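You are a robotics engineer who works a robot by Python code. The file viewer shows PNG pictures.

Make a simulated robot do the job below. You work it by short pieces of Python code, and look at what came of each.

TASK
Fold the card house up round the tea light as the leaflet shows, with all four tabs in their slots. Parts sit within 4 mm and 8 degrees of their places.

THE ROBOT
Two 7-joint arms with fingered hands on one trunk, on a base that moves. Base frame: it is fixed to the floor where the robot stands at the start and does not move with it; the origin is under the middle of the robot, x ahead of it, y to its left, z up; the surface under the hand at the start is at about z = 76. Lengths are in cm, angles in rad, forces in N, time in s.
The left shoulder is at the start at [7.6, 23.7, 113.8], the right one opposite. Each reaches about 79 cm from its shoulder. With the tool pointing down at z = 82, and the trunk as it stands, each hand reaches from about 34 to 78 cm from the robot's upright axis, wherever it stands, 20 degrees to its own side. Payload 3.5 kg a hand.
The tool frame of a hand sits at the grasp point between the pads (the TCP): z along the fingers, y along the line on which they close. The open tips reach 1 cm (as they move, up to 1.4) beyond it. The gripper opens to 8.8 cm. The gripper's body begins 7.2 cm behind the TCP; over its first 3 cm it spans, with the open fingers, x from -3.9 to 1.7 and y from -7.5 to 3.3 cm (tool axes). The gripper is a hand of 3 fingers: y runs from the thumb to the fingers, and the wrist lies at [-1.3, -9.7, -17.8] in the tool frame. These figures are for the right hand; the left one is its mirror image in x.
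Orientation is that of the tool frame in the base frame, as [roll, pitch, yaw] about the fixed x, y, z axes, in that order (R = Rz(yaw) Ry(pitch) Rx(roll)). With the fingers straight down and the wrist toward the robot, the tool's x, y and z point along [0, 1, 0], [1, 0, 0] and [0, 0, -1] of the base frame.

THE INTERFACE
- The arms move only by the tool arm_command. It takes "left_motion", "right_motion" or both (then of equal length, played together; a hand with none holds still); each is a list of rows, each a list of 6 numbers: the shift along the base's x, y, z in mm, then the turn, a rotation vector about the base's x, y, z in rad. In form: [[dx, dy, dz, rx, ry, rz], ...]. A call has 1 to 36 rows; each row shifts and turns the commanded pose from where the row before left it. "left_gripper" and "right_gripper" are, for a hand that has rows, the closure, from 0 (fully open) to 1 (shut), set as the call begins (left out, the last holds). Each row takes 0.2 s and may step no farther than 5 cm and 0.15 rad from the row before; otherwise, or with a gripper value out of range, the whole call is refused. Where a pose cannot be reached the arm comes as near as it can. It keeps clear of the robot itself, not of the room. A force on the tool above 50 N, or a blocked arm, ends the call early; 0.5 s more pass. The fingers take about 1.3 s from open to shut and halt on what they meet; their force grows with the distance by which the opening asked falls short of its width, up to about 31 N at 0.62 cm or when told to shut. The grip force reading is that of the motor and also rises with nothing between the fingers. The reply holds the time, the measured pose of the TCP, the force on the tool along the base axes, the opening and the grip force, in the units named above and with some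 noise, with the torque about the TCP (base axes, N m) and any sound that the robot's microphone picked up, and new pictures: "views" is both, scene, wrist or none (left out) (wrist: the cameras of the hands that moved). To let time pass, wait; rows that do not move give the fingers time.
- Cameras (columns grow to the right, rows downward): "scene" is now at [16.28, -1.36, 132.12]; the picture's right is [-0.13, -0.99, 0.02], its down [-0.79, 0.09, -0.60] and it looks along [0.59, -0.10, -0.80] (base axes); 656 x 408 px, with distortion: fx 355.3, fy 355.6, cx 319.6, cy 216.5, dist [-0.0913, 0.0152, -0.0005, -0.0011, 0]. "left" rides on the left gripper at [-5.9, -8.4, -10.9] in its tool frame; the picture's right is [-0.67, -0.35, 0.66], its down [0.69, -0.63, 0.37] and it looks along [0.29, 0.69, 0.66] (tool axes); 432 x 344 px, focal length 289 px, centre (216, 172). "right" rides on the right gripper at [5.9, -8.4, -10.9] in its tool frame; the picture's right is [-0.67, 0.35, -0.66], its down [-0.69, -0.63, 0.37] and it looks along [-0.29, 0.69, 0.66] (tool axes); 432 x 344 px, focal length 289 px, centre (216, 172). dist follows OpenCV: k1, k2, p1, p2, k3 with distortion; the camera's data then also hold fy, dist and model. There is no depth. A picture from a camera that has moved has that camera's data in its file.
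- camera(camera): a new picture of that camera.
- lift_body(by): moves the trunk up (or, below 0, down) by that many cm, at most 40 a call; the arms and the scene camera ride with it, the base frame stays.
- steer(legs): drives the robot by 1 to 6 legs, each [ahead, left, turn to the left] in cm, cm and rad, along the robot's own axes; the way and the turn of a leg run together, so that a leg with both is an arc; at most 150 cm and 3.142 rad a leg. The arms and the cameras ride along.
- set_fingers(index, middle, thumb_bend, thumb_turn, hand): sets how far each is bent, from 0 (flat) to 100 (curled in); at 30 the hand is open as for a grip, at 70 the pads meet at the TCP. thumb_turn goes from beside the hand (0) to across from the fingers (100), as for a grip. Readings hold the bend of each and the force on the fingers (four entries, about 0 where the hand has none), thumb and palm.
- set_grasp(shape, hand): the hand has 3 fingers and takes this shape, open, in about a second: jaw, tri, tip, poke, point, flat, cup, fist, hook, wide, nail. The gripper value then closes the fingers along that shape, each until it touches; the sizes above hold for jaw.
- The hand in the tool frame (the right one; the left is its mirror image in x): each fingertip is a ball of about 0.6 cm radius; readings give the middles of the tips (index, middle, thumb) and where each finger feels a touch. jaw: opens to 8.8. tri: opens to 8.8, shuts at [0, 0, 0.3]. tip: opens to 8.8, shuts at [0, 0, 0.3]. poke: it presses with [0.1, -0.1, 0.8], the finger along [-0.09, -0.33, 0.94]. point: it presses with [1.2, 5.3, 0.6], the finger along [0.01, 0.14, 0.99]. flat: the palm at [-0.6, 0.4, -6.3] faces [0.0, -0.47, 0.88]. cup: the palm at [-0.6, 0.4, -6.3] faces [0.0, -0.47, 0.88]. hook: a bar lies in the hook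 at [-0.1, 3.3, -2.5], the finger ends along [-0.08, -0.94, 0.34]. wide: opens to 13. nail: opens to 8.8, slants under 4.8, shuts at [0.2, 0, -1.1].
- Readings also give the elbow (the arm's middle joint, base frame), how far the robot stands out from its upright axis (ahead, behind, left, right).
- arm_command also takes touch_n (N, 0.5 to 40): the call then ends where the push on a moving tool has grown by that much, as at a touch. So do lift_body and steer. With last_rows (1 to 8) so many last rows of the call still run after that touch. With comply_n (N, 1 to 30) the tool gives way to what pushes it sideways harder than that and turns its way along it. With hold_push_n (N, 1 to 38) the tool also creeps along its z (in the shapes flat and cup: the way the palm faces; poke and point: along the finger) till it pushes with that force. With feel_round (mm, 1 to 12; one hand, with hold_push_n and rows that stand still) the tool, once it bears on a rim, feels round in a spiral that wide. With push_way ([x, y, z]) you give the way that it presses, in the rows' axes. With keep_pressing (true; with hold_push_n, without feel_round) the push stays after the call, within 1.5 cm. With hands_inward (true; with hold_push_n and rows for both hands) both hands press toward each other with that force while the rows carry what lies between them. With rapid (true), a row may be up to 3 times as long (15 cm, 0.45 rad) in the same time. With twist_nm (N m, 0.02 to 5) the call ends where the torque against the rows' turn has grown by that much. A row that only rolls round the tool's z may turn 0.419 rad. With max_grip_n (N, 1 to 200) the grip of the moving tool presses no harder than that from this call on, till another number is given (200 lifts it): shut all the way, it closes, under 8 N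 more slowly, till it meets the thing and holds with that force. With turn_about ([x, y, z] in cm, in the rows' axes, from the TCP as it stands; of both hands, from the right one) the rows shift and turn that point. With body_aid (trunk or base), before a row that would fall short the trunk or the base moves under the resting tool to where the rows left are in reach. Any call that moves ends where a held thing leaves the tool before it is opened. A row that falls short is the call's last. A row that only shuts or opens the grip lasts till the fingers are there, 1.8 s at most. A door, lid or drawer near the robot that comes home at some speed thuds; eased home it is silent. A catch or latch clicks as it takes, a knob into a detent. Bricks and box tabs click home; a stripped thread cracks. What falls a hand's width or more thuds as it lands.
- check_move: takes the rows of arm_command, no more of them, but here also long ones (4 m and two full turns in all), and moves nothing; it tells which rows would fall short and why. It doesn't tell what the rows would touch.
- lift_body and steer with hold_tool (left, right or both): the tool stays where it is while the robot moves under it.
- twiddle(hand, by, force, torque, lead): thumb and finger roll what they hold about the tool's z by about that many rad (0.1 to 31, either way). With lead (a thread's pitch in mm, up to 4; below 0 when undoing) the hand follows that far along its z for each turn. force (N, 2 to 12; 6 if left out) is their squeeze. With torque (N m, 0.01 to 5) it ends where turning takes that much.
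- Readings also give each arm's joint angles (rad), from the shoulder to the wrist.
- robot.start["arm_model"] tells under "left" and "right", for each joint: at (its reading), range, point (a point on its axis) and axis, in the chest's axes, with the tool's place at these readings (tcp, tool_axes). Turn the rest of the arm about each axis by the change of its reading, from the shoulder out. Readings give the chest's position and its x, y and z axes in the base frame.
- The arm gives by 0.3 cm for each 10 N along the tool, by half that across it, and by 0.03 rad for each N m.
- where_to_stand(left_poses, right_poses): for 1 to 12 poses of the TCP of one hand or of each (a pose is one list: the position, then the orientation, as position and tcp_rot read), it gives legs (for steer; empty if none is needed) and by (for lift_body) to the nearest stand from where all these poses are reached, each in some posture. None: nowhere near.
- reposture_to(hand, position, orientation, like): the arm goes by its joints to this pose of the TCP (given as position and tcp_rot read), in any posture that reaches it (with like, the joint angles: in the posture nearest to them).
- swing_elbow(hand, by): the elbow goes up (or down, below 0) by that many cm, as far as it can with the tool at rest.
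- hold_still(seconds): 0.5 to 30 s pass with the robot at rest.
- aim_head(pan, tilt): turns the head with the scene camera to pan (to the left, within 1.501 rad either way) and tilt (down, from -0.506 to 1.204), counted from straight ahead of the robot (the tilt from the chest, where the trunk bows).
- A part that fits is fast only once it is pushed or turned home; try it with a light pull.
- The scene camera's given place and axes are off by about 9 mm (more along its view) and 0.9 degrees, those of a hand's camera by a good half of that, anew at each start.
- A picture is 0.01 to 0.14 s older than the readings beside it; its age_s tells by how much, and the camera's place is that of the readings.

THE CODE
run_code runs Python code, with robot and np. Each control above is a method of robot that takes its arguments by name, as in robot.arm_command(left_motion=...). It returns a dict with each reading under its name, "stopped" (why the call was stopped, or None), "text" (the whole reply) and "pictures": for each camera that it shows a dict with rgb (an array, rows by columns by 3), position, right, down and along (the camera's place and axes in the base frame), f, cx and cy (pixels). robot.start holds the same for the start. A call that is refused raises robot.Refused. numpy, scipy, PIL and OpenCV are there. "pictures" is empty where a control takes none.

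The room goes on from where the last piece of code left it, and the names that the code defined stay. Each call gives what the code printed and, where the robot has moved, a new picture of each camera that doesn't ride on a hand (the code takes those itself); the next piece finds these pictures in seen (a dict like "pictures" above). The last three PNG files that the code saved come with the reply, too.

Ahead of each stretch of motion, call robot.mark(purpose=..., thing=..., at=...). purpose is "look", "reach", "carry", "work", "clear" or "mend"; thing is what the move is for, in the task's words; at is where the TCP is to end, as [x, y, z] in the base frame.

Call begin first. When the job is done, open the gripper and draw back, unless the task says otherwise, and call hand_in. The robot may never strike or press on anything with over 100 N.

Request:
begin()

```text
The code runs in /workdir/runs/start0.
t: 0.0
left_position: [52.66, 21.28, 103.32]
left_tcp_rot: [-3.139, -0.003, 1.572]
left_wrist_force: [-0.2, 0.4, -0.4]
left_torque: [-0.01, -0.03, 0.03]
left_opening: 8.8
left_grasp_force: 0.0
left_shape: jaw
left_bend: [30.0, 30.0, 30.0, 97.0]
left_finger forces: [0.0, 0.0, 0.0, 0.0, 0.0, 0.0]
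left_fingertips: [[-0.48, 4.89, 0.21], [0.96, 4.93, 0.34], [-0.01, -4.92, 0.08]]
left_joint angles: [1.176, -0.297, 0.604, 2.04, 0.707, -2.841, 0.766]
left_elbow: [30.3, 10.95, 98.14]
right_position: [49.7, -19.06, 102.93]
right_tcp_rot: [-3.14, -0.002, 1.571]
right_wrist_force: [1.3, 0.3, 0.5]
right_torque: [0.01, 0.01, -0.03]
right_opening: 8.78
right_grasp_force: 0.1
right_shape: jaw
right_bend: [30.0, 30.0, 30.0, 97.0]
right_finger forces: [0.1, 0.0, 0.0, 0.0, 0.1, 0.0]
right_fingertips: [[0.55, 4.86, 0.15], [-0.88, 4.98, 0.32], [0.01, -4.99, 0.12]]
right_joint angles: [1.696, 1.337, -1.293, 2.176, -2.409, 1.555, -2.286]
right_elbow: [26.83, -45.86, 121.96]
trunk travel left (down, up): [-21.2, 24.2]
robot x, y, heading: [0.38, 0.13, -0.002]
stands out: [59.0, 23.0, 31.9, 52.7]
chest position: [2.05, -0.13, 113.5]
chest axes: [[0.9873, 0.0001, -0.1588], [0.0, 1.0, 0.0009], [0.1588, -0.0009, 0.9873]]
head pan, tilt: [-0.136, 0.768]
at 0 s; pictures: scene
```

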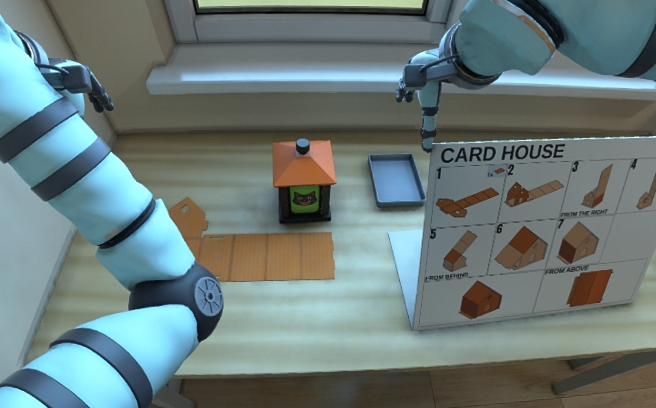

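```python
from PIL import Image
import cv2
print(robot.start.keys())
def save(p,name,scale=1,crop=None):
    im=Image.fromarray(p['rgb'] if isinstance(p,dict) else p)
    if crop: im=im.crop(crop)
    if scale!=1: im=im.resize((int(im.width*scale),int(im.height*scale)),Image.LANCZOS)
    im.save(name)
s=robot.camera(camera='scene')['pictures']['scene']
print({k:v for k,v in s.items() if k!='rgb'})
l=robot.camera(camera='left')['pictures']['left']
r=robot.camera(camera='right')['pictures']['right']
print({k:v for k,v in l.items() if k!='rgb'})
print({k:v for k,v in r.items() if k!='rgb'})
save(s,'a.png',5,(400,125,656,340))
save(l,'l.png',2);save(r,'r.png',2)
print(robot.start['arm_model'])
```

```text
dict_keys(['stopped', 'text', 't', 'left_position', 'left_tcp_rot', 'left_wrist_force', 'left_torque', 'left_opening', 'left_grasp_force', 'left_shape', 'left_bend', 'left_finger forces', 'left_fingertips', 'left_joint angles', 'left_elbow', 'right_position', 'right_tcp_rot', 'right_wrist_force', 'right_torque', 'right_opening', 'right_grasp_force', 'right_shape', 'right_bend', 'right_finger forces', 'right_fingertips', 'right_joint angles', 'right_elbow', 'trunk travel left (down, up)', 'robot x, y, heading', 'stands out', 'chest position', 'chest axes', 'head pan, tilt', 'pictures', 'arm_model'])
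{'position': array([ 16.28,  -1.36, 132.12]), 'right': array([-0.1341, -0.9908,  0.0207]), 'down': array([-0.7934,  0.0948, -0.6013]), 'along': array([ 0.5937, -0.097 , -0.7988]), 'f': 355.3, 'cx': 319.6, 'cy': 216.5, 'fy': 355.6, 'dist': array([-0.0913,  0.0152, -0.0005, -0.0011,  0.    ]), 'model': 'radial', 'age_s': 0.043}
{'position': array([ 44.22,  15.42, 114.33]), 'right': array([-0.3496, -0.6699, -0.655 ]), 'down': array([-0.6305,  0.6854, -0.3643]), 'along': array([ 0.6929,  0.2856, -0.662 ]), 'f': 288.9, 'cx': 216.0, 'cy': 172.0, 'age_s': 0.031}
{'position': array([ 41.09, -13.17, 113.99]), 'right': array([ 0.3491, -0.6703,  0.6548]), 'down': array([-0.6298, -0.6852, -0.3657]), 'along': array([ 0.6938, -0.2847, -0.6614]), 'f': 288.9, 'cx': 216.0, 'cy': 172.0, 'age_s': 0.024}
{'left': {'at': [1.17688, -0.29706, 0.60336, 2.03959, 0.70686, -2.84052, 0.76585], 'range': [[-1.15192, 2.96706], [-0.40143, 2.56563], [-2.56563, 2.56563], [0.03491, 2.51327], [-2.86234, 2.86234], [-2.86234, 2.86234], [-3.00197, 3.00197]], 'point': [[3.6, 17.4, 0.06], [5.43, 23.78, 1.23], [12.35, 19.77, -2.98], [30.23, 11.17, -10.64], [34.8, 14.32, -2.82], [38.62, 22.73, 14.29], [42.59, 22.73, 10.48]], 'axis': [[0.0009, -0.9556, -0.2947], [0.3807, -0.2722, 0.8837], [-0.7652, 0.4438, 0.4663], [-0.2115, -0.8575, 0.469], [-0.1966, -0.4327, -0.8798], [-0.776, -0.6245, -0.0879], [-0.7227, -0.0001, 0.6911]], 'slides': [False, False, False, False, False, False, False], 'tcp': [51.05, 21.47, -1.7], 'tool_axes': [[-0.0005, 1.0, -0.0004], [0.9869, 0.0005, 0.1613], [0.1613, -0.0003, -0.9869]]}, 'right': {'at': [1.69663, 1.33692, -1.29364, 2.17643, -2.40786, 1.55561, -2.28708], 'range': [[-1.15192, 2.96706], [-0.40143, 2.56563], [-2.56563, 2.56563], [0.03491, 2.51327], [-2.86234, 2.86234], [-2.86234, 2.86234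], [-3.00197, 3.00197]], 'point': [[3.59, -17.2, 0.09], [5.56, -23.27, 2.24], [10.11, -30.53, 5.12], [23.0, -45.79, 12.44], [28.78, -38.21, 13.52], [35.77, -20.08, 13.46], [39.75, -20.08, 9.66]], 'axis': [[-0.0011, -0.9551, 0.2964], [0.1288, -0.294, -0.9471], [0.5036, -0.8033, 0.3179], [-0.3576, 0.1411, 0.9232], [0.3598, 0.933, -0.0032], [-0.0898, 0.5679, -0.8182], [0.7227, -0.0007, -0.6912]], 'slides': [False, False, False, False, False, False, False], 'tcp': [48.2, -18.83, -2.53], 'tool_axes': [[0.0002, 1.0, -0.0008], [0.9869, -0.0001, 0.1612], [0.1612, -0.0009, -0.9869]]}}
at 0 s; pictures: a.png, l.png, r.png
```

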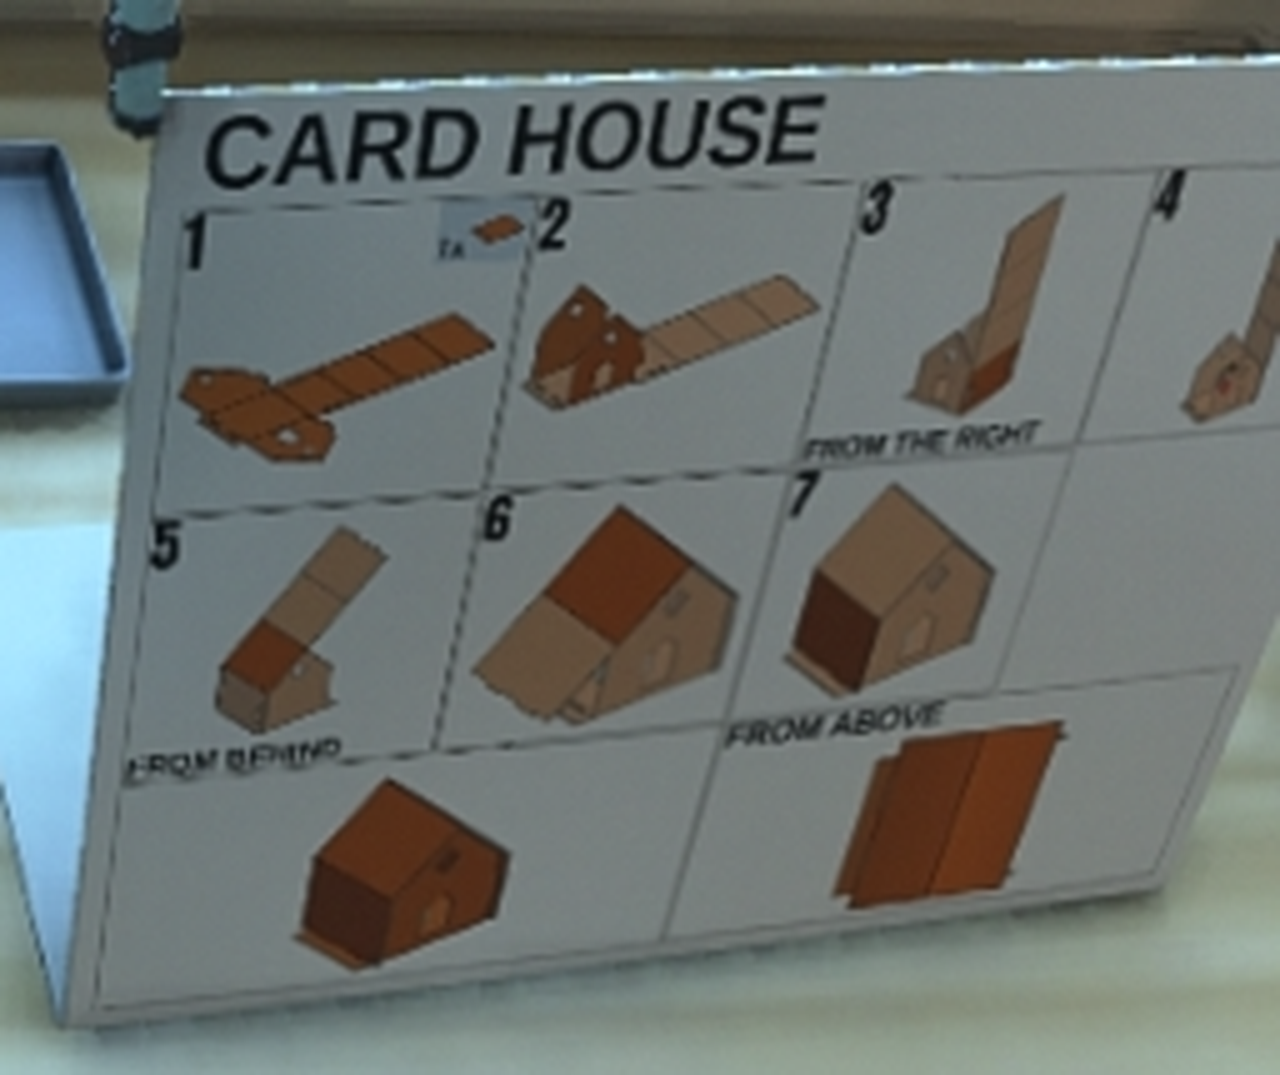

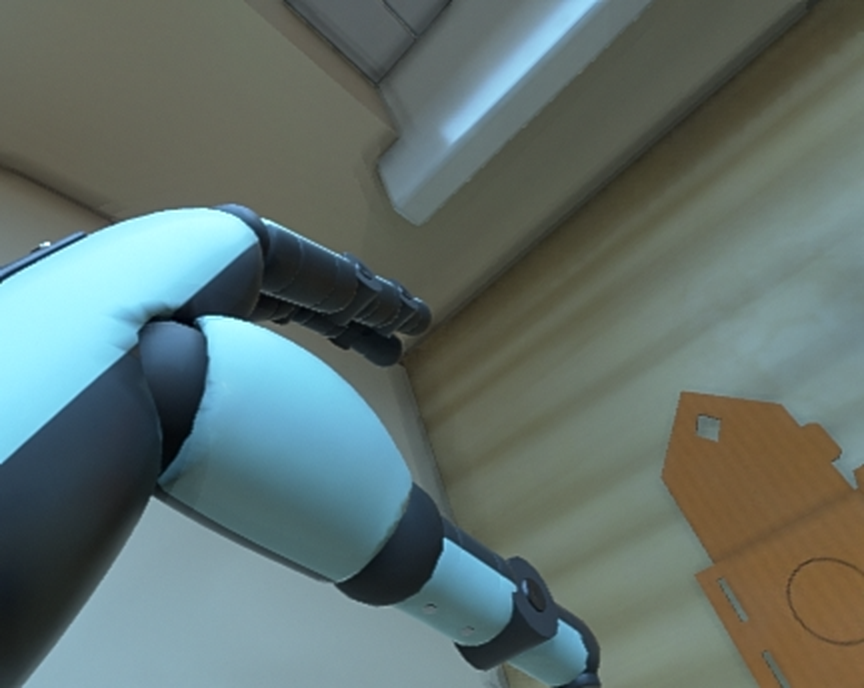

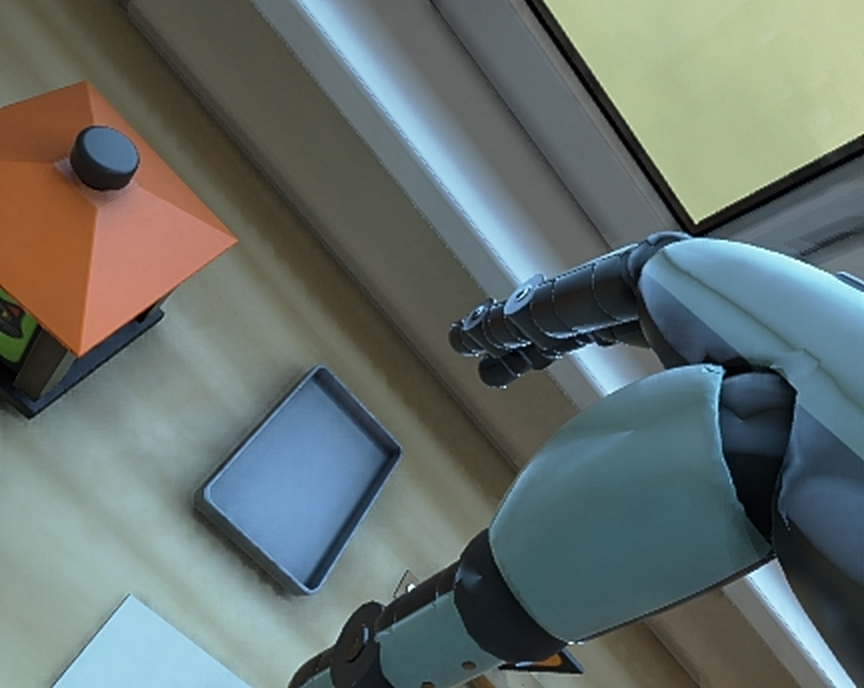

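```python
robot.mark(purpose='look',thing='leaflet',at=[49.7,-19.06,102.93])
o=robot.aim_head(pan=-0.68,tilt=0.78)
s2=o['pictures']['scene']
print({k:v for k,v in s2.items() if k!='rgb'})
save(s2,'a.png',2)
```

```text
{'position': array([ 14.28,  -5.84, 132.33]), 'right': array([-0.6222, -0.7765,  0.0994]), 'down': array([-0.6514,  0.4432, -0.6158]), 'along': array([ 0.4341, -0.4479, -0.7816]), 'f': 355.3, 'cx': 319.6, 'cy': 216.5, 'fy': 355.6, 'dist': array([-0.0913,  0.0152, -0.0005, -0.0011,  0.    ]), 'model': 'radial', 'age_s': 0.04}
at 1 s; pictures: scene, a.png
```

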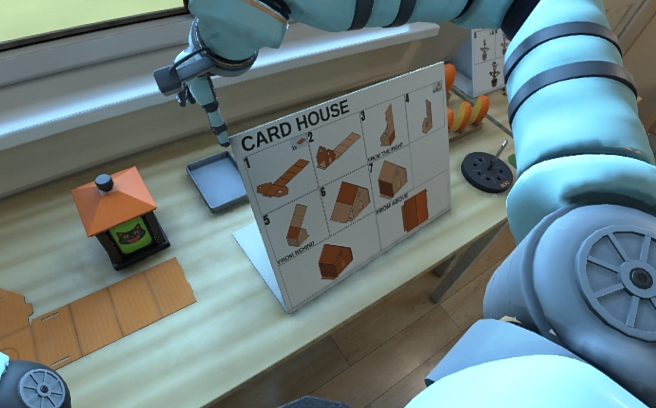

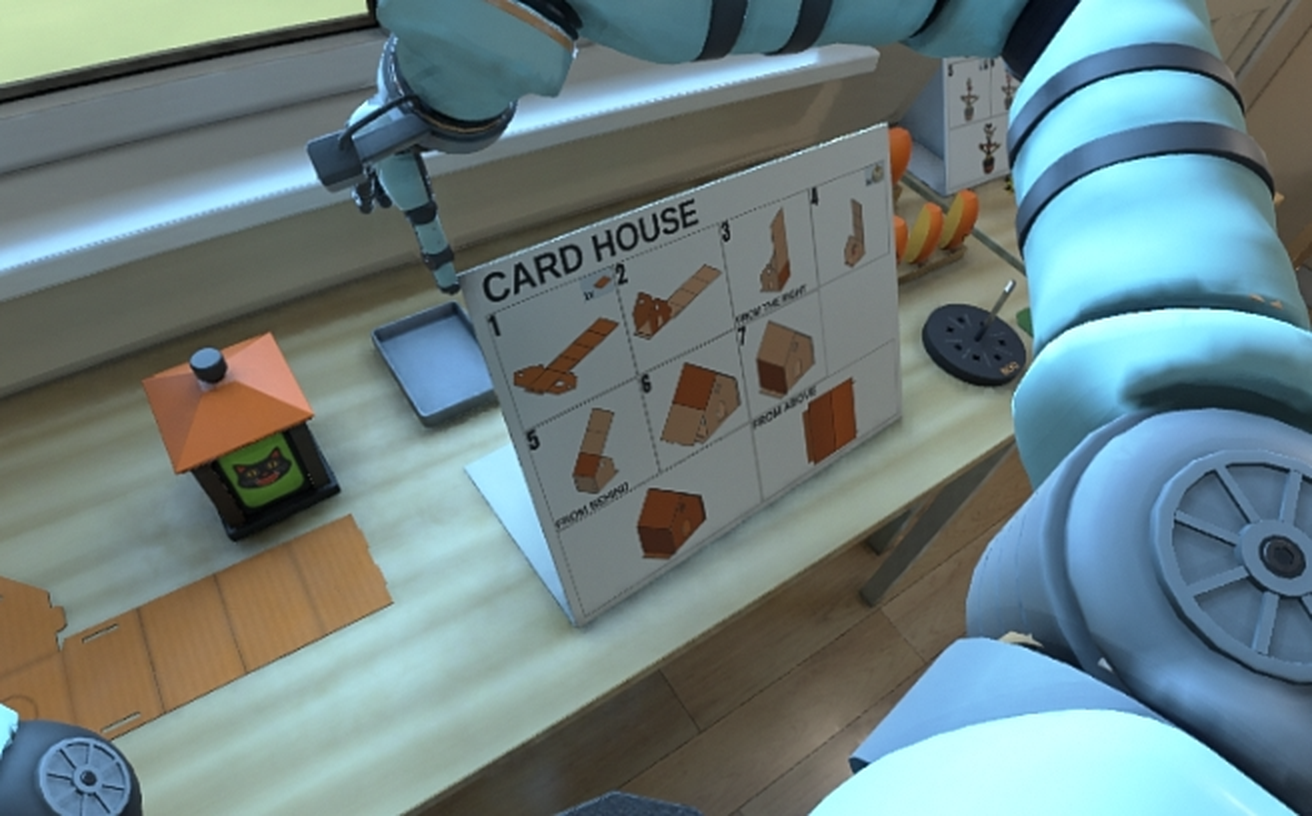

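```python
def avg(cam='scene',n=8):
    ps=[robot.camera(camera=cam)['pictures'][cam] for i in range(n)]
    p=dict(ps[-1]); p['rgb']=np.clip(np.mean([q['rgb'].astype(float) for q in ps],0)+0.5,0,255).astype(np.uint8)
    return p
s2=avg('scene',10)
src=np.float32([[231,137],[444,62],[451,209],[291,314]])
W,H=1500,1100
M=cv2.getPerspectiveTransform(src,np.float32([[0,0],[W,0],[W,H],[0,H]]))
w=cv2.warpPerspective(s2['rgb'],M,(W,H),flags=cv2.INTER_CUBIC)
w=np.clip(w.astype(float)*1.6,0,255).astype(np.uint8)
save(w,'a.png')
```

```text
at 1 s; pictures: a.png
```

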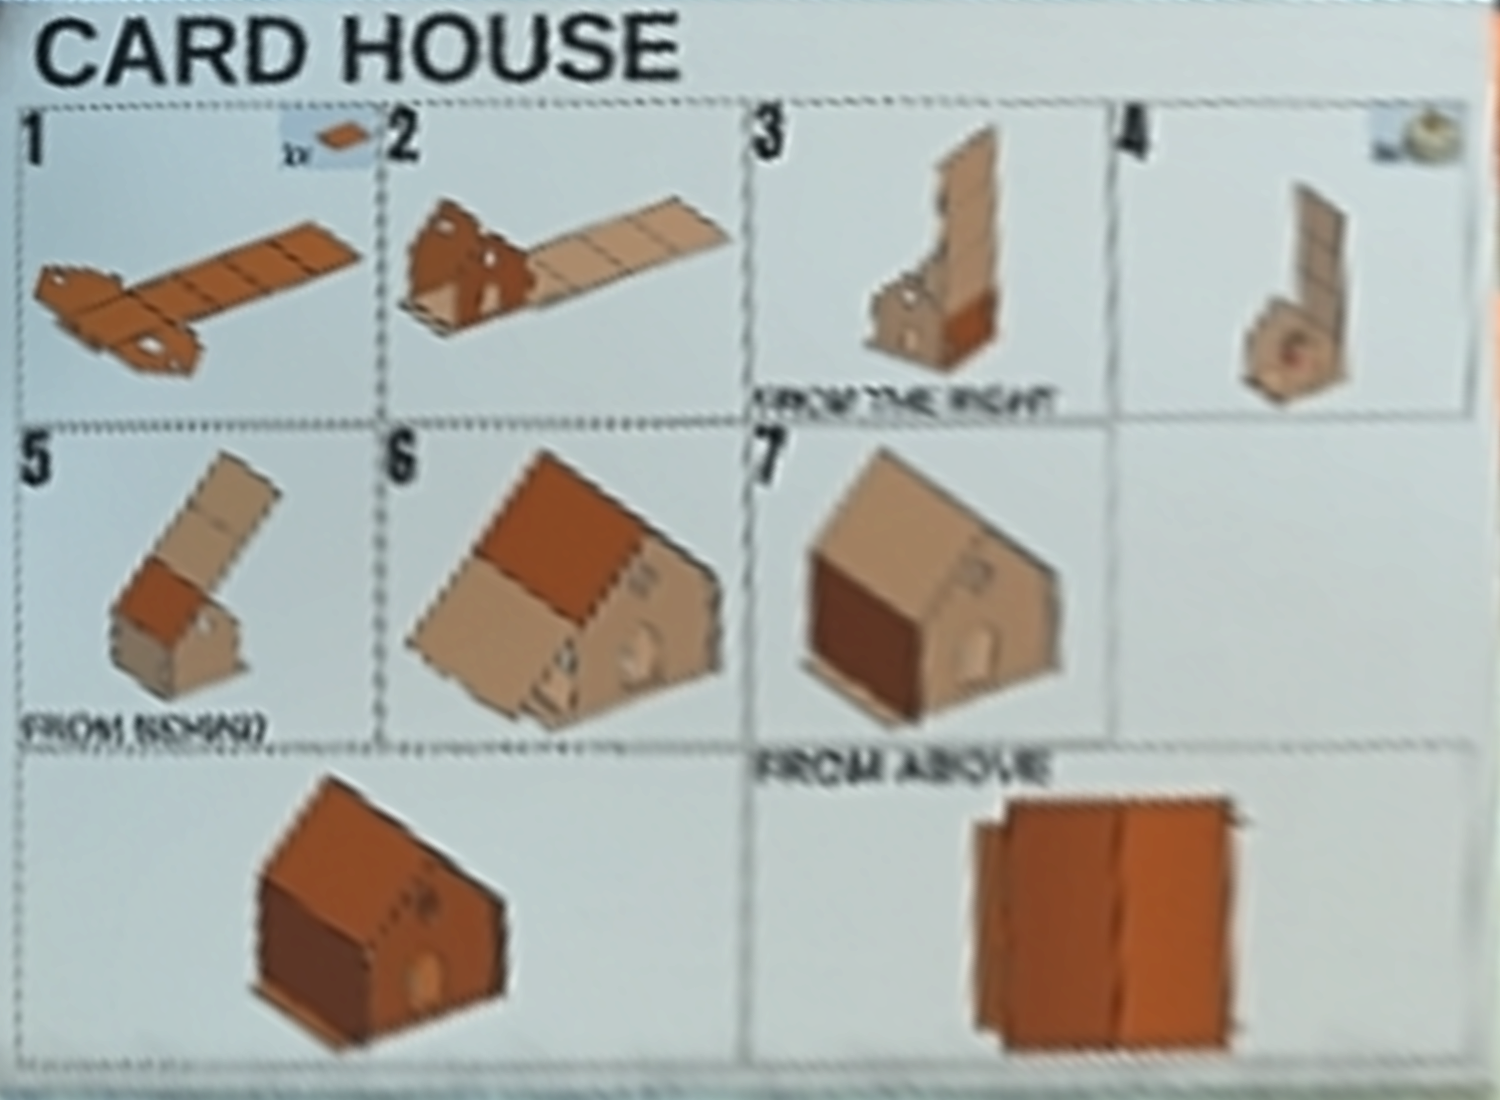

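```python
robot.mark(purpose='look',thing='card house and tea light',at=[52.66,21.28,103.32])
o=robot.aim_head(pan=0.30,tilt=0.85)
s3=o['pictures']['scene']
print({k:v for k,v in s3.items() if k!='rgb'})
save(s3,'a.png',2)
```

```text
{'position': array([ 15.4 ,   2.45, 131.52]), 'right': array([ 0.2934, -0.9548, -0.0481]), 'down': array([-0.8127, -0.2226, -0.5385]), 'along': array([ 0.5035,  0.197 , -0.8412]), 'f': 355.3, 'cx': 319.6, 'cy': 216.5, 'fy': 355.6, 'dist': array([-0.0913,  0.0152, -0.0005, -0.0011,  0.    ]), 'model': 'radial', 'age_s': 0.028}
at 3 s; pictures: scene, a.png
```

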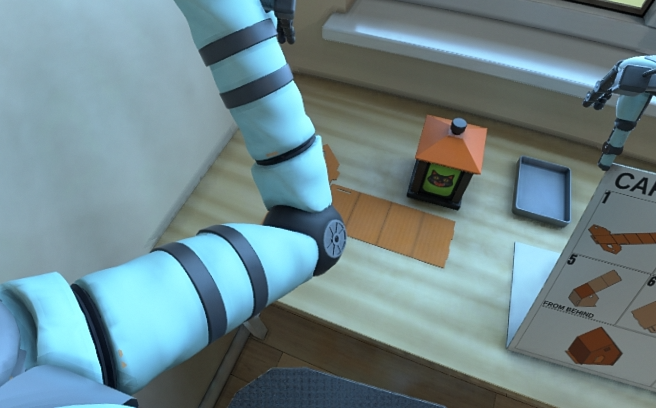

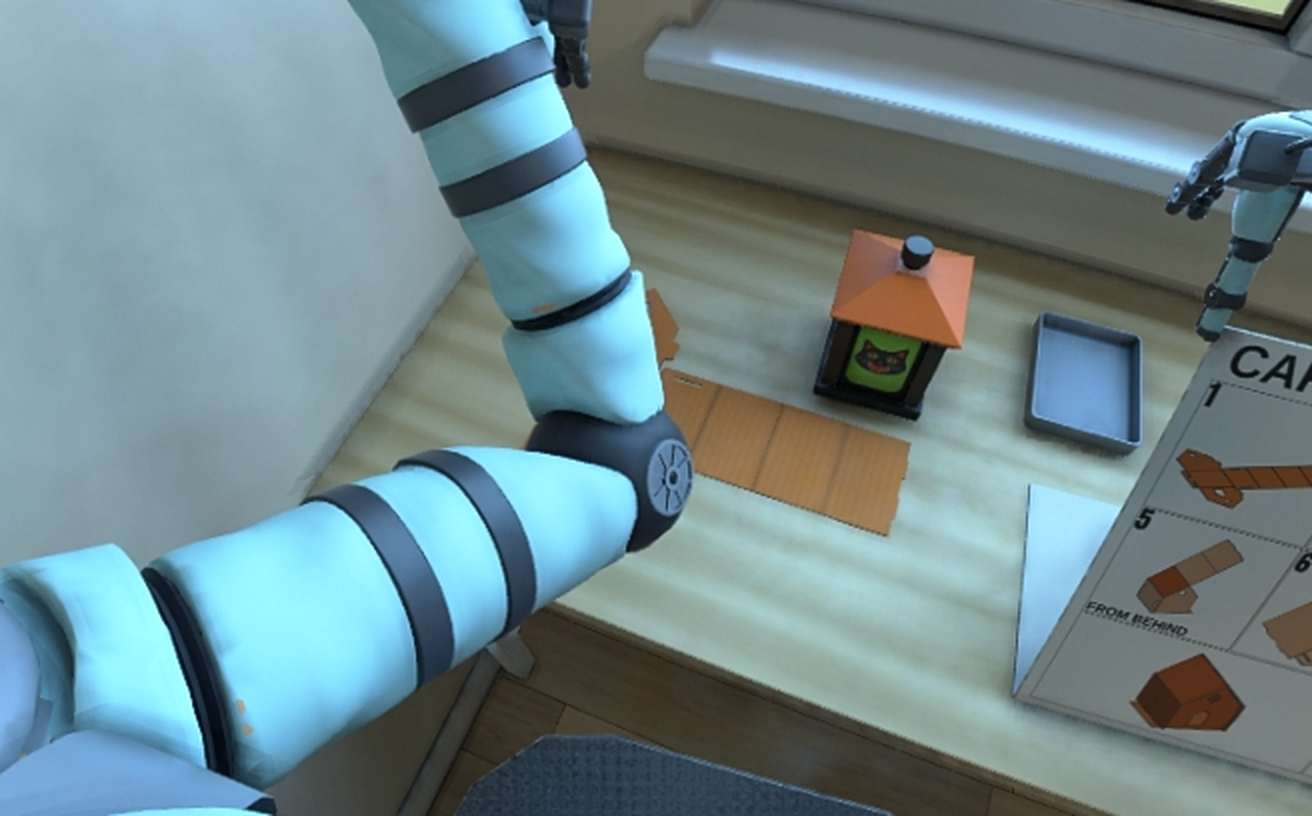

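```python
from scipy.spatial.transform import Rotation as Rot
def KD(p):
    K=np.array([[p['f'],0,p['cx']],[0,p.get('fy',p['f']),p['cy']],[0,0,1.]])
    D=np.array(p.get('dist',np.zeros(5)),float)
    return K,D
def ray(p,uv):
    K,D=KD(p)
    n=cv2.undistortPoints(np.array(uv,float).reshape(-1,1,2),K,D).reshape(-1,2)
    d=n[:,:1]*p['right']+n[:,1:]*p['down']+p['along']
    return d
def onz(p,uv,z=76):
    d=ray(p,uv); t=(z-p['position'][2])/d[:,2]
    return p['position']+d*t[:,None]
def proj(p,X):
    X=np.array(X,float).reshape(-1,3)-p['position']
    c=np.stack([X@p['right'],X@p['down'],X@p['along']],1)
    K,D=KD(p)
    return cv2.projectPoints(c,np.zeros(3),np.zeros(3),K,D)[0].reshape(-1,2)
np.set_printoptions(precision=2,suppress=True,linewidth=160)
print('left edge',onz(s3,[[150,250],[237,130]]))
print('back',onz(s3,[[295,73],[600,150]]))
print('front',onz(s3,[[280,303],[530,402]]))
print('card',onz(s3,[[333,184],[455,221],[444,268],[350,237],[326,145]]))
print('lantern',onz(s3,[[407,197],[459,210]]))
print('leaflet',onz(s3,[[514,242],[507,347]]),onz(s2,[[291,314],[451,209]]))
print('tray',onz(s3,[[512,212],[566,227]]))
print('card l',onz(l,np.array([[682,392],[662,478],[718,562],[697,574],[780,403],[830,600]])/2))
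```

```text
left edge [[33.42 43.35 76.  ]
 [65.87 40.3  76.  ]]
back [[ 88.77  34.38  76.  ]
 [ 80.77 -37.86  76.  ]]
front [[ 30.98  16.77  76.  ]
 [ 26.67 -22.6   76.  ]]
card [[56.59 15.13 76.  ]
 [54.25 -8.77 76.  ]
 [44.32 -7.91 76.  ]
 [45.92  8.93 76.  ]
 [66.33 19.45 76.  ]]
lantern [[57.27  0.62 76.  ]
 [56.88 -9.26 76.  ]]
leaflet [[ 52.62 -19.43  76.  ]
 [ 33.71 -18.9   76.  ]] [[ 32.15 -21.25  76.  ]
 [ 30.82 -63.5   76.  ]]
tray [[ 59.08 -18.99  76.  ]
 [ 58.39 -28.91  76.  ]]
card l [[63.44 17.49 76.  ]
 [59.73 22.19 76.  ]
 [53.84 22.67 76.  ]
 [53.97 24.11 76.  ]
 [58.87 13.74 76.  ]
 [49.41 19.26 76.  ]]
at 3 s; pictures: none, as the robot has not moved
```

```python
AM=robot.start['arm_model']
from scipy.optimize import least_squares
def state():
    return robot.camera(camera='scene')
st=state()
print([k for k in st.keys()])
def chest(st):
    return np.array(st['chest position']),np.array(st['chest axes']).T
def fk(hand,q,ch):
    m=AM[hand]; R=np.eye(3); t=np.zeros(3); pts=[]
    for i in range(7):
        p=np.array(m['point'][i]); a=np.array(m['axis'][i]); a=a/np.linalg.norm(a)
        pts.append(R@p+t)
        Ri=Rot.from_rotvec(a*(q[i]-m['at'][i])).as_matrix()
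        t=R@(p-Ri@p)+t; R=R@Ri
    tcp=R@np.array(m['tcp'])+t; Rt=R@np.array(m['tool_axes']).T
    c,C=ch
    return C@tcp+c, C@Rt, np.array(pts)@C.T+c
ch0=chest(robot.start)
for h in ['left','right']:
    p,R,pts=fk(h,robot.start[h+'_joint angles'],ch0); print(p,R,pts,sep='\n')
def ik(hand,p,R,q0,ch,elbow=None,w=0.02):
    rg=np.array(AM[hand]['range'])
    def f(q):
        pp,RR,pts=fk(hand,q,ch)
        e=[pp-p,20*Rot.from_matrix(RR@R.T).as_rotvec()]
        if elbow is not None: e.append(w*(pts[3]-elbow))
        else: e.append(0.05*(q-q0))
        return np.concatenate(e)
    r=least_squares(f,np.clip(q0,rg[:,0]+.03,rg[:,1]-.03),bounds=(rg[:,0]+.02,rg[:,1]-.02))
    return r.x,np.linalg.norm(r.fun[:6])
p,R,pts=fk('left',robot.start['left_joint angles'],ch0)
rng=np.random.default_rng(0); rg=np.array(AM['left']['range']); sols=[]
for i in range(60):
    q,e=ik('left',p,R,rng.uniform(rg[:,0],rg[:,1]),ch0)
    if e<0.1: sols.append(np.r_[fk('left',q,ch0)[2][3],q])
sols=np.array(sols); print(sols[np.argsort(sols[:,1])])
```

```text
['stopped', 'text', 'taken', 'pictures']
[ 52.16  21.38 103.69]
[[-0.  1.  0.]
 [ 1.  0.  0.]
 [ 0.  0. -1.]]
[[  5.61  17.27 113.  ]
 [  7.61  23.65 113.87]
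 [ 13.77  19.65 108.61]
 [ 30.2   11.06  98.18]
 [ 35.95  14.21 105.17]
 [ 42.45  22.62 121.46]
 [ 45.76  22.63 117.06]]
[ 49.27 -18.96 103.35]
[[ 0.  1.  0.]
 [ 1. -0.  0.]
 [ 0.  0. -1.]]
[[  5.61 -17.33 113.  ]
 [  7.9  -23.4  114.81]
 [ 12.84 -30.67 116.92]
 [ 26.73 -45.93 122.08]
 [ 32.61 -38.36 122.24]
 [ 39.51 -20.23 121.09]
 [ 42.85 -20.23 116.71]]
[[ 24.76   0.59 126.73   2.54  -0.38   2.42   2.04   1.55   1.24   1.58]
 [ 24.77   0.6  126.72   2.54  -0.38   2.42   2.04  -0.91  -1.24  -0.88]
 [ 24.34   1.88 129.65   2.62  -0.29   2.55   2.04  -0.99  -1.1   -0.97]
 [ 24.34   1.88 129.65   2.62  -0.29   2.55   2.04  -0.99  -1.1   -0.97]
 [ 29.78   8.57  99.84   1.25  -0.38   0.72   2.04   0.42  -2.64   0.49]
 [ 29.78   8.57  99.84   1.25  -0.38   0.72   2.04   0.42  -2.64   0.49]
 [ 29.78   8.57  99.83   1.25  -0.38   0.72   2.04   1.37   2.64   1.43]
 [ 29.78   8.57  99.83   1.25  -0.38   0.72   2.04   1.37   2.64   1.43]
 [ 29.81   8.78  99.67   1.24  -0.37   0.71   2.04   1.36   2.66   1.43]
 [ 30.2   11.08  98.17   1.18  -0.3    0.6    2.04   1.29   2.84   1.35]
 [ 30.2   11.08  98.17   1.18  -0.3    0.6    2.04   0.71  -2.84   0.77]
 [ 30.82  35.71  98.68   0.97   0.58  -0.1    2.03   1.85  -2.84   1.85]
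 [ 30.82  35.71  98.68   0.97   0.58  -0.1    2.03   1.85  -2.84   1.85]
 [ 30.82  35.71  98.67   0.97   0.58  -0.1    2.03   2.43   2.84   2.44]
 [ 23.53  37.39 137.25   2.62   1.11  -2.55   2.04   1.59  -0.69   1.57]
 [ 23.53  37.41 137.24   2.62   1.11  -2.55   2.04  -1.9    0.69  -1.92]
 [ 23.53  37.41 137.24   2.62   1.11  -2.55   2.04  -1.9    0.69  -1.92]
 [ 23.53  37.41 137.24   2.62   1.11  -2.55   2.04  -1.9    0.69  -1.92]
 [ 23.53  37.41 137.24   2.62   1.11  -2.55   2.04  -1.9    0.69  -1.92]
 [ 30.42  38.66 100.87   0.99   0.71  -0.19   2.03   1.77  -2.6    1.76]
 [ 30.32  39.25 101.4    0.99   0.74  -0.22   2.03   2.84   2.56   2.84]
 [ 22.36  40.72 131.22  -0.73   2.55   0.94   1.9   -1.9    0.94  -2.19]
 [ 22.36  40.72 131.22  -0.73   2.55   0.94   1.9   -1.9    0.94  -2.19]
 [ 22.36  40.72 131.22  -0.73   2.55   0.94   1.9   -1.9    0.95  -2.19]
 [ 22.36  40.72 131.22  -0.73   2.55   0.94   1.9   -1.9    0.95  -2.19]
 [ 22.38  40.72 131.21  -0.73   2.55   0.94   1.9    1.74  -0.95   1.45]
 [ 30.02  40.79 102.99   1.01   0.82  -0.28   2.03   1.73  -2.44   1.72]
 [ 24.35  42.18 132.23   2.37   1.29  -2.18   2.05  -2.07   0.99  -2.08]
 [ 29.51  42.8  105.62   1.05   0.93  -0.38   2.03   1.71  -2.27   1.69]
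 [ 28.94  44.38 108.43   1.11   1.04  -0.5    2.04   1.7   -2.11   1.67]
 [ 28.64  45.03 109.94   1.15   1.09  -0.56   2.04   1.69  -2.03   1.66]
 [ 28.58  45.12 110.17   1.16   1.09  -0.57   2.04  -2.8    2.02  -2.83]
 [ 25.74  45.79 124.49   1.85   1.37  -1.51   2.06   1.63  -1.36   1.6 ]
 [ 26.07  46.19 122.77   1.74   1.37  -1.37   2.06   1.64  -1.44   1.61]
 [ 26.35  46.41 121.32   1.64   1.35  -1.25   2.06   1.65  -1.5    1.61]
 [ 26.53  46.51 120.38   1.59   1.34  -1.18   2.06   1.65  -1.55   1.61]
 [ 27.26  46.54 116.72   1.39   1.27  -0.92   2.05   1.67  -1.71   1.63]
 [ 26.68  46.58 119.55   1.54   1.33  -1.12   2.06  -2.42   1.58  -2.46]
 [ 26.74  46.58 119.33   1.53   1.32  -1.1    2.06   1.66  -1.59   1.62]
 [ 27.02  46.6  117.84   1.45   1.3   -1.     2.05  -2.48   1.66  -2.52]]
at 3 s; pictures: none, as the robot has not moved
```

```python
s0=robot.start['pictures']['scene']
save(s0,'a.png',6,(160,185,350,295))
save(s2,'b.png',6,(0,245,210,385))
save(l,'c.png',6,(310,180,432,344))
print(robot.check_move(left_motion=[[-80,80,-130,0,0,0]])['text'])
```

```text
every row is in reach
left fingertips at the last pose, as now bent (base frame): [[49.3, 28.9, 90.3], [49.4, 30.3, 90.2], [39.4, 29.4, 90.4]]
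at 3 s; pictures: scene, a.png, b.png, c.png
```

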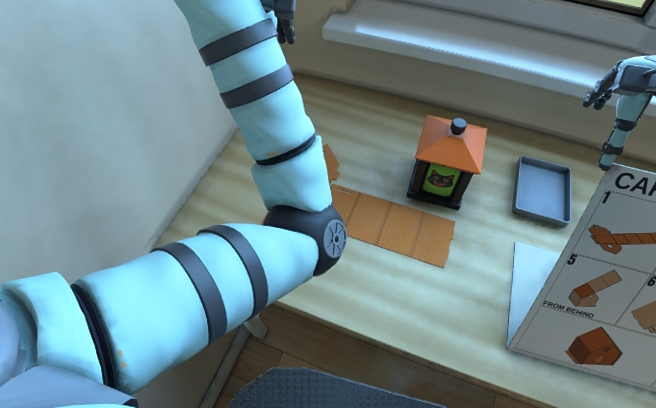

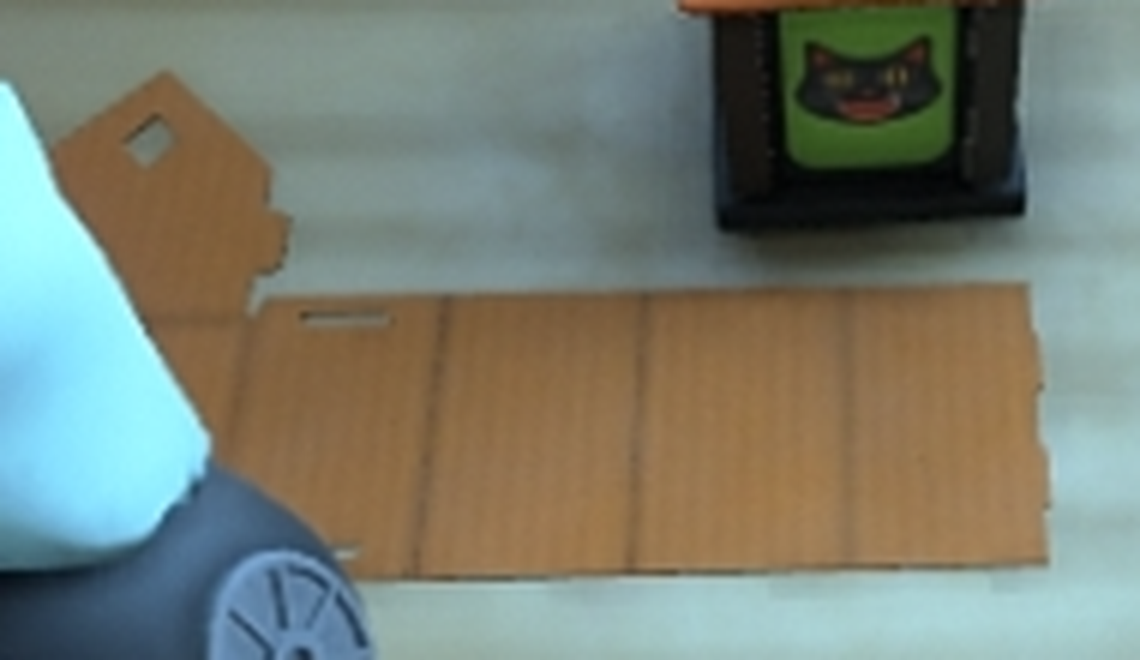

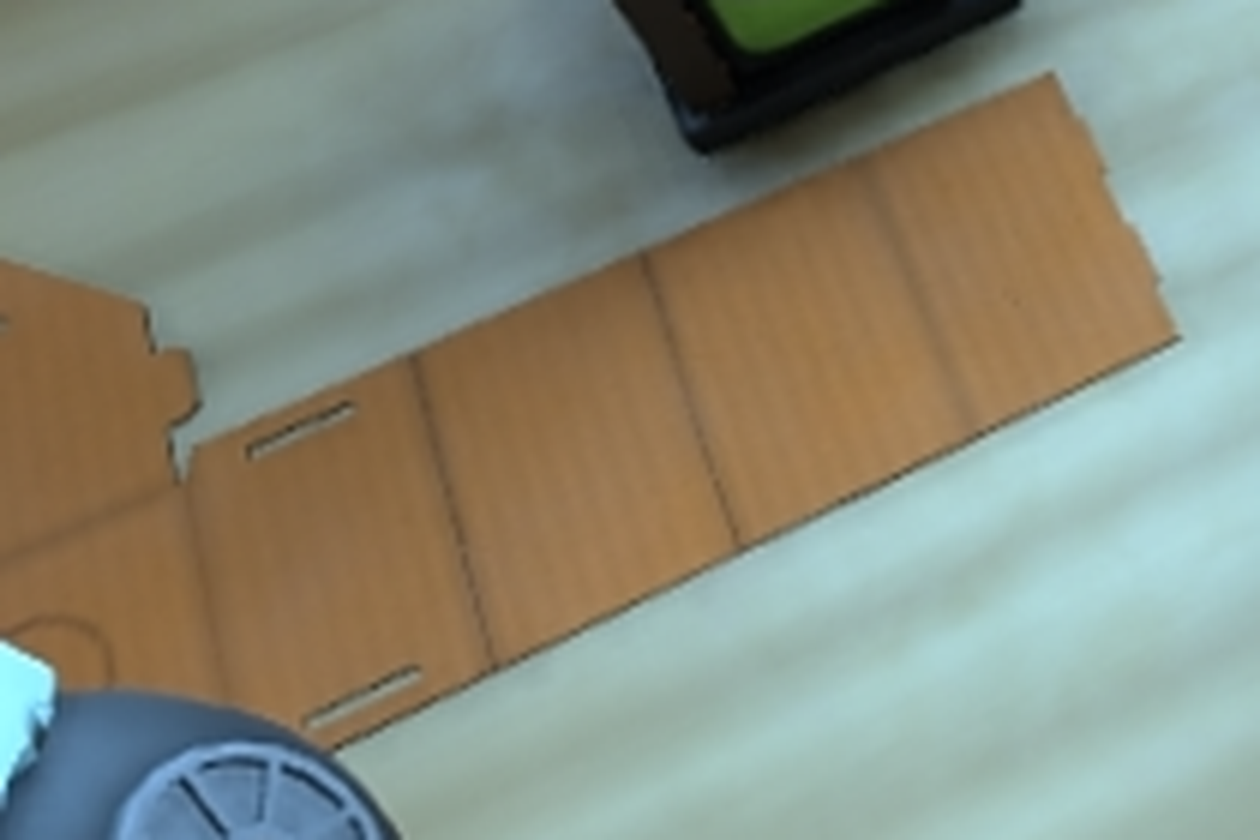

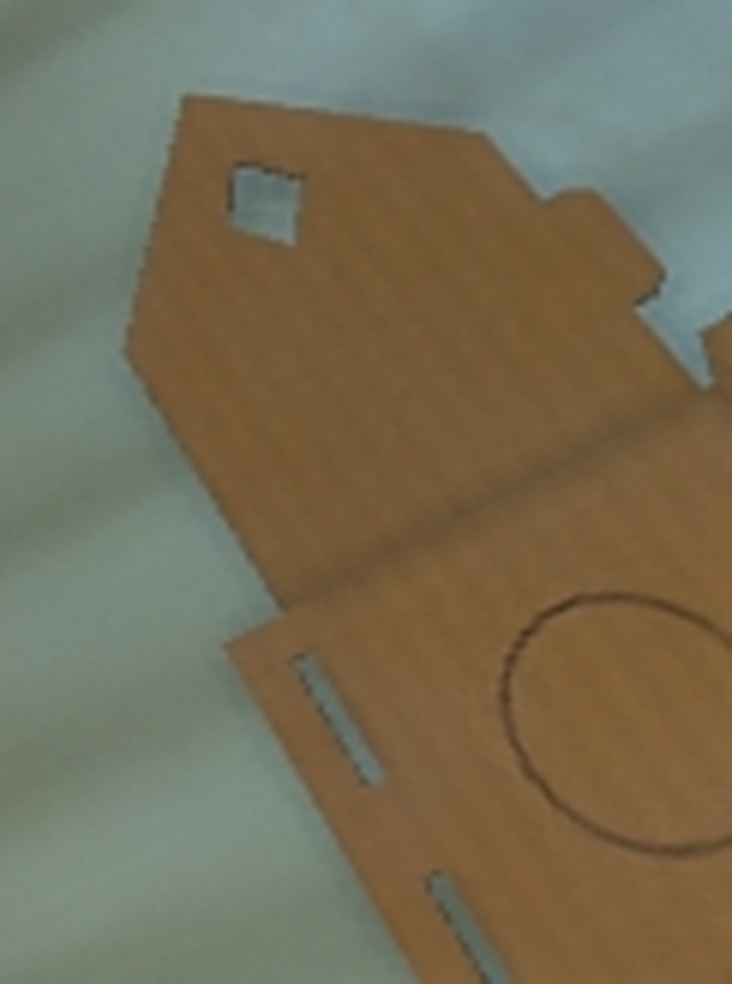

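```python
def cr(pts,o,s): return (np.array(pts,float)+0.5)/s-0.5+np.array(o)
A=cr([(165,70),(272,168),(262,298),(1028,284),(1048,565),(447,296),(417,574),(648,292),(632,571),(848,288),(850,567)],(160,185),6)
B=cr([(145,303),(192,447),(1053,71),(1181,337),(415,355),(495,668),(645,253),(740,547)],(0,245),6)
C=cr([(185,95),(485,133),(702,332),(125,350),(708,388),(285,608),(227,645)],(310,180),6)
print(onz(s0,A,76.2));print(onz(s2,B,76.2));print(onz(l,C,76.2))
def tri(obs):
    M=np.zeros((3,3));b=np.zeros(3)
    for p,uv in obs:
        d=ray(p,uv)[0];d/=np.linalg.norm(d);P=np.eye(3)-np.outer(d,d);M+=P;b+=P@p['position']
    X=np.linalg.solve(M,b)
    return X,[np.round(proj(p,X)[0]-uv,1) for p,uv in obs]
for i in range(3): print(tri([(s0,A[i]),(l,C[i])]))
```

```text
[[66.26 18.3  76.2 ]
 [61.51 14.35 76.2 ]
 [56.28 14.37 76.2 ]
 [53.94 -9.8  76.2 ]
 [44.06 -8.87 76.2 ]
 [55.67  8.52 76.2 ]
 [45.97  9.34 76.2 ]
 [55.07  2.19 76.2 ]
 [45.34  3.14 76.2 ]
 [54.47 -4.1  76.2 ]
 [44.71 -3.15 76.2 ]]
[[ 60.32  13.36  76.2 ]
 [ 55.22  13.33  76.2 ]
 [ 53.05 -10.66  76.2 ]
 [ 43.15  -9.79  76.2 ]
 [ 54.53   7.59  76.2 ]
 [ 44.85   8.53  76.2 ]
 [ 54.     1.33  76.2 ]
 [ 44.36   2.29  76.2 ]]
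[[63.46 17.48 76.2 ]
 [58.74 13.74 76.2 ]
 [53.63 13.75 76.2 ]
 [59.81 22.13 76.2 ]
 [52.85 14.38 76.2 ]
 [53.91 22.81 76.2 ]
 [53.97 24.18 76.2 ]]
(array([61.2 , 16.82, 81.4 ]), [array([-2.1,  1.9]), array([ 0.6, -4.3])])
(array([57.42, 13.49, 80.69]), [array([-2.4,  2.2]), array([ 0.7, -5.3])])
(array([52.87, 13.53, 80.5 ]), [array([-2.3,  1.8]), array([ 1., -5.])])
at 3 s; pictures: none, as the robot has not moved
```

```python
R0=np.array([[0,1,0],[1,0,0],[0,0,-1.]])
def Rx(a): return Rot.from_rotvec([np.radians(a),0,0]).as_matrix()
def Ry(a): return Rot.from_rotvec([0,np.radians(a),0]).as_matrix()
def Rz(a): return Rot.from_rotvec([0,0,np.radians(a)]).as_matrix()
def draw_arm(img,p,hand,q,ch,col=(255,0,0)):
    tcp,R,pts=fk(hand,q,ch)
    ov=img.copy()
    segs=[(pts[1],pts[3],5.5),(pts[3],pts[5],4.8),(pts[5],tcp+R@[0,-2,-8],4),(tcp+R@[0,-2,-8],tcp+R@[0,5,-3],1.5),(tcp+R@[0,-2,-8],tcp+R@[0,-5,0],1.5)]
    for a,b,r in segs:
        for t in np.linspace(0,1,12):
            X=a+(b-a)*t; d=(X-p['position'])@p['along']
            if d<8: continue
            u=proj(p,X)[0]
            if np.abs(u).max()<1500: cv2.circle(ov,(int(u[0]),int(u[1])),int(r*p['f']/d),col,-1)
    return cv2.addWeighted(ov,0.4,img,0.6,0)
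ims=[]
q0=np.array(robot.start['left_joint angles'])
for tgt,R in [([45,31,90],R0),([52,31,88],R0),([60,28,86],R0),([48,30,90],Rz(-25)@R0)]:
    q=q0.copy(); p0,Ra,_=fk('left',q0,ch0)
    for t in np.linspace(0,1,10):
        q,e=ik('left',p0+(np.array(tgt)-p0)*t,Rot.from_rotvec(Rot.from_matrix(R@Ra.T).as_rotvec()*t).as_matrix()@Ra,q,ch0)
    print(tgt,q,e,fk('left',q,ch0)[2][3])
    ims.append(draw_arm(s3['rgb'].copy(),s3,'left',q,ch0))
save(np.vstack([np.hstack(ims[:2]),np.hstack(ims[2:])]),'a.png')
```

```text
[45, 31, 90] [ 0.63 -0.18  0.64  2.27  0.92 -2.55  0.48] 3.396531952202011e-05 [21.09 18.27 87.11]
[52, 31, 88] [ 0.64 -0.    0.5   1.97  0.79 -2.21  0.46] 3.060569225908754e-05 [22.38 23.06 87.25]
[60, 28, 86] [ 0.74  0.11  0.34  1.62  0.64 -1.88  0.46] 2.8635985766426257e-05 [25.7  25.16 89.54]
[48, 30, 90] [ 0.87 -0.21  0.89  2.07  1.23 -2.84  0.25] 1.4804410767515779e-05 [26.   16.53 90.87]
at 3 s; pictures: a.png
```

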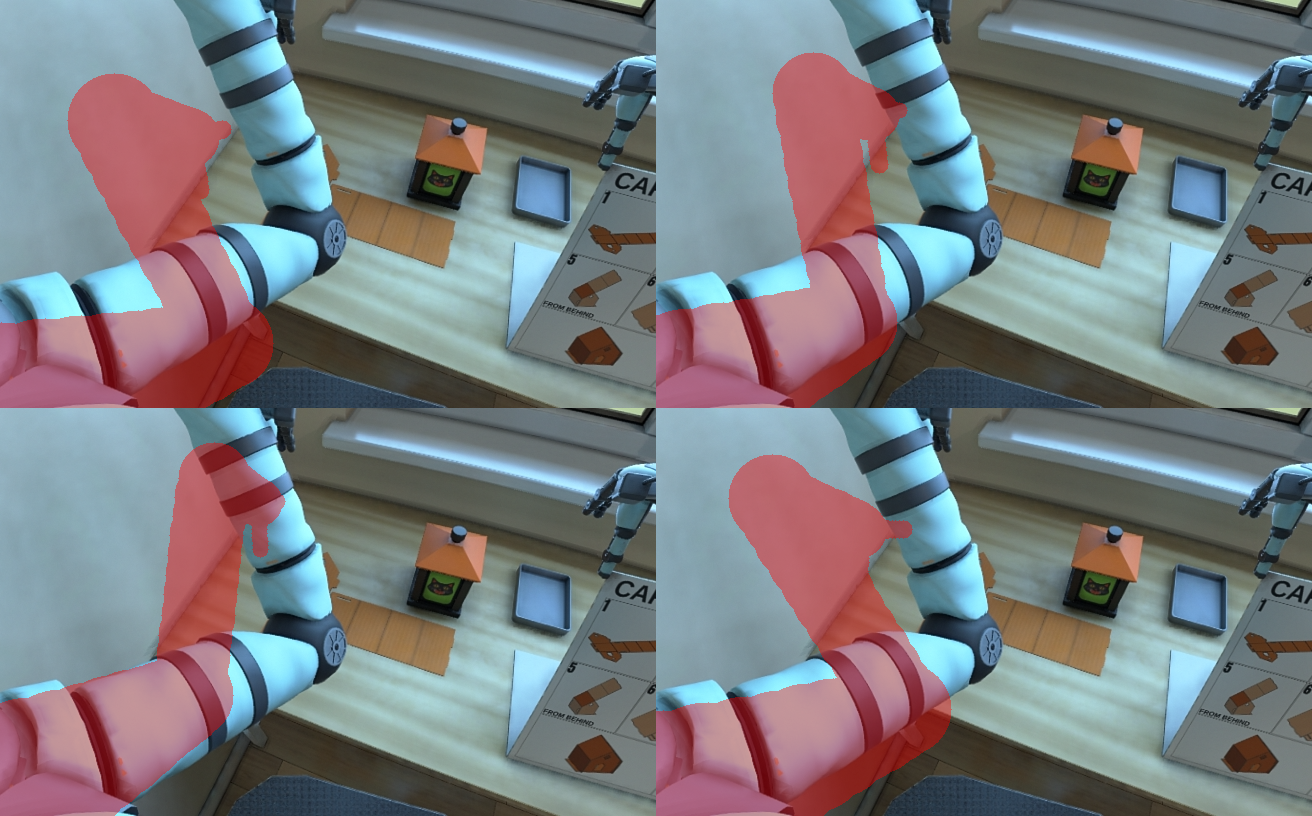

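```python
LAST=dict(robot.start)
def upd(o):
    for k,v in o.items():
        if k!='pictures': LAST[k]=v
    return o
def pose(h):
    return np.array(LAST[h+'_position'],float),Rot.from_euler('xyz',LAST[h+'_tcp_rot']).as_matrix()
def show(o,hs=('left','right'),full=False):
    print('t',o.get('t'),'stopped',o.get('stopped'))
    for h in hs:
        if h+'_position' in o:
            print(h,'pos',o[h+'_position'],'rot',o[h+'_tcp_rot'],'F',o[h+'_wrist_force'],'open',o[h+'_opening'],'grip',o[h+'_grasp_force'],'ff',o[h+'_finger forces'],'elbow',o[h+'_elbow'],'q',o[h+'_joint angles'])
    known=('left_','right_','t:','trunk travel','robot x','stands out','chest ','head pan')
    for ln in o['text'].split('\n'):
        if full or not ln.startswith(known): print('  |',ln)
def rows_from(poses):
    rows=[]
    for (p0,Ra),(p1,Rb) in zip(poses[:-1],poses[1:]):
        rows.append([float(x) for x in np.r_[(np.array(p1)-p0)*10,Rot.from_matrix(Rb@Ra.T).as_rotvec()]])
    return rows
def slerp(Ra,Rb,t): return Rot.from_rotvec(Rot.from_matrix(Rb@Ra.T).as_rotvec()*t).as_matrix()@Ra
def line(a,b,n,ease=True):
    ts=np.linspace(0,1,n+1)
    if ease: ts=0.5*ts+0.5*(ts*ts*(3-2*ts))
    return [(np.array(a[0])+(np.array(b[0])-a[0])*t,slerp(a[1],b[1],t)) for t in ts]
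robot.mark(purpose='reach',thing='far gable of the card house',at=[56,29,90])
o=upd(robot.arm_command(left_motion=rows_from(line(pose('left'),(np.array([56,29,90.]),R0),8)),views='both'))
show(o,full=True)
l1=o['pictures']['left']; s4=avg('scene',6)
save(s4,'a.png',5,(200,120,470,300)); save(l1,'b.png',2)
```

```text
t 5.8 stopped None
left pos [55.82, 29.01, 90.18] rot [3.136, -0.001, 1.573] F [-0.5, 0.2, 0.2] open 8.8 grip 0.0 ff [0.0, 0.0, 0.1, 0.0, 0.1, 0.0] elbow [24.38, 29.96, 89.07] q [0.668, 0.26, 0.243, 1.866, 0.962, -2.173, 0.766]
right pos [49.59, -18.97, 102.97] rot [-3.14, -0.002, 1.571] F [-0.2, 0.2, 0.2] open 8.78 grip 0.1 ff [0.0, 0.0, 0.1, 0.0, 0.0, 0.0] elbow [26.87, -45.91, 122.13] q [1.696, 1.335, -1.293, 2.173, -2.405, 1.555, -2.288]
  | t: 5.8
  | left_position: [55.82, 29.01, 90.18]
  | left_tcp_rot: [3.136, -0.001, 1.573]
  | left_wrist_force: [-0.5, 0.2, 0.2]
  | left_torque: [0.0, 0.02, -0.06]
  | left_opening: 8.8
  | left_grasp_force: 0.0
  | left_shape: jaw
  | left_bend: [30.0, 30.0, 30.0, 97.0]
  | left_finger forces: [0.0, 0.0, 0.1, 0.0, 0.1, 0.0]
  | left_fingertips: [[-0.48, 4.89, 0.21], [0.96, 4.93, 0.34], [-0.01, -4.92, 0.08]]
  | left_joint angles: [0.668, 0.26, 0.243, 1.866, 0.962, -2.173, 0.766]
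  | left_elbow: [24.38, 29.96, 89.07]
  | right_position: [49.59, -18.97, 102.97]
  | right_tcp_rot: [-3.14, -0.002, 1.571]
  | right_wrist_force: [-0.2, 0.2, 0.2]
  | right_torque: [0.0, 0.0, 0.01]
  | right_opening: 8.78
  | right_grasp_force: 0.1
  | right_shape: jaw
  | right_bend: [30.0, 30.0, 30.0, 97.0]
  | right_finger forces: [0.0, 0.0, 0.1, 0.0, 0.0, 0.0]
  | right_fingertips: [[0.55, 4.86, 0.15], [-0.88, 4.98, 0.32], [0.01, -4.99, 0.12]]
  | right_joint angles: [1.696, 1.335, -1.293, 2.173, -2.405, 1.555, -2.288]
  | right_elbow: [26.87, -45.91, 122.13]
  | left joints allow a turn about the tool's z of: [2.443, -2.443]
  | trunk travel left (down, up): [-21.2, 24.2]
  | robot x, y, heading: [0.38, 0.13, -0.002]
  | stands out: [62.2, 23.0, 36.1, 52.6]
  | chest position: [1.92, 0.05, 113.47]
  | chest axes: [[0.9874, 0.0, -0.1584], [0.0, 1.0, 0.0002], [0.1584, -0.0002, 0.9874]]
  | head pan, tilt: [0.302, 0.85]
at 6 s; pictures: scene, a.png, b.png
```

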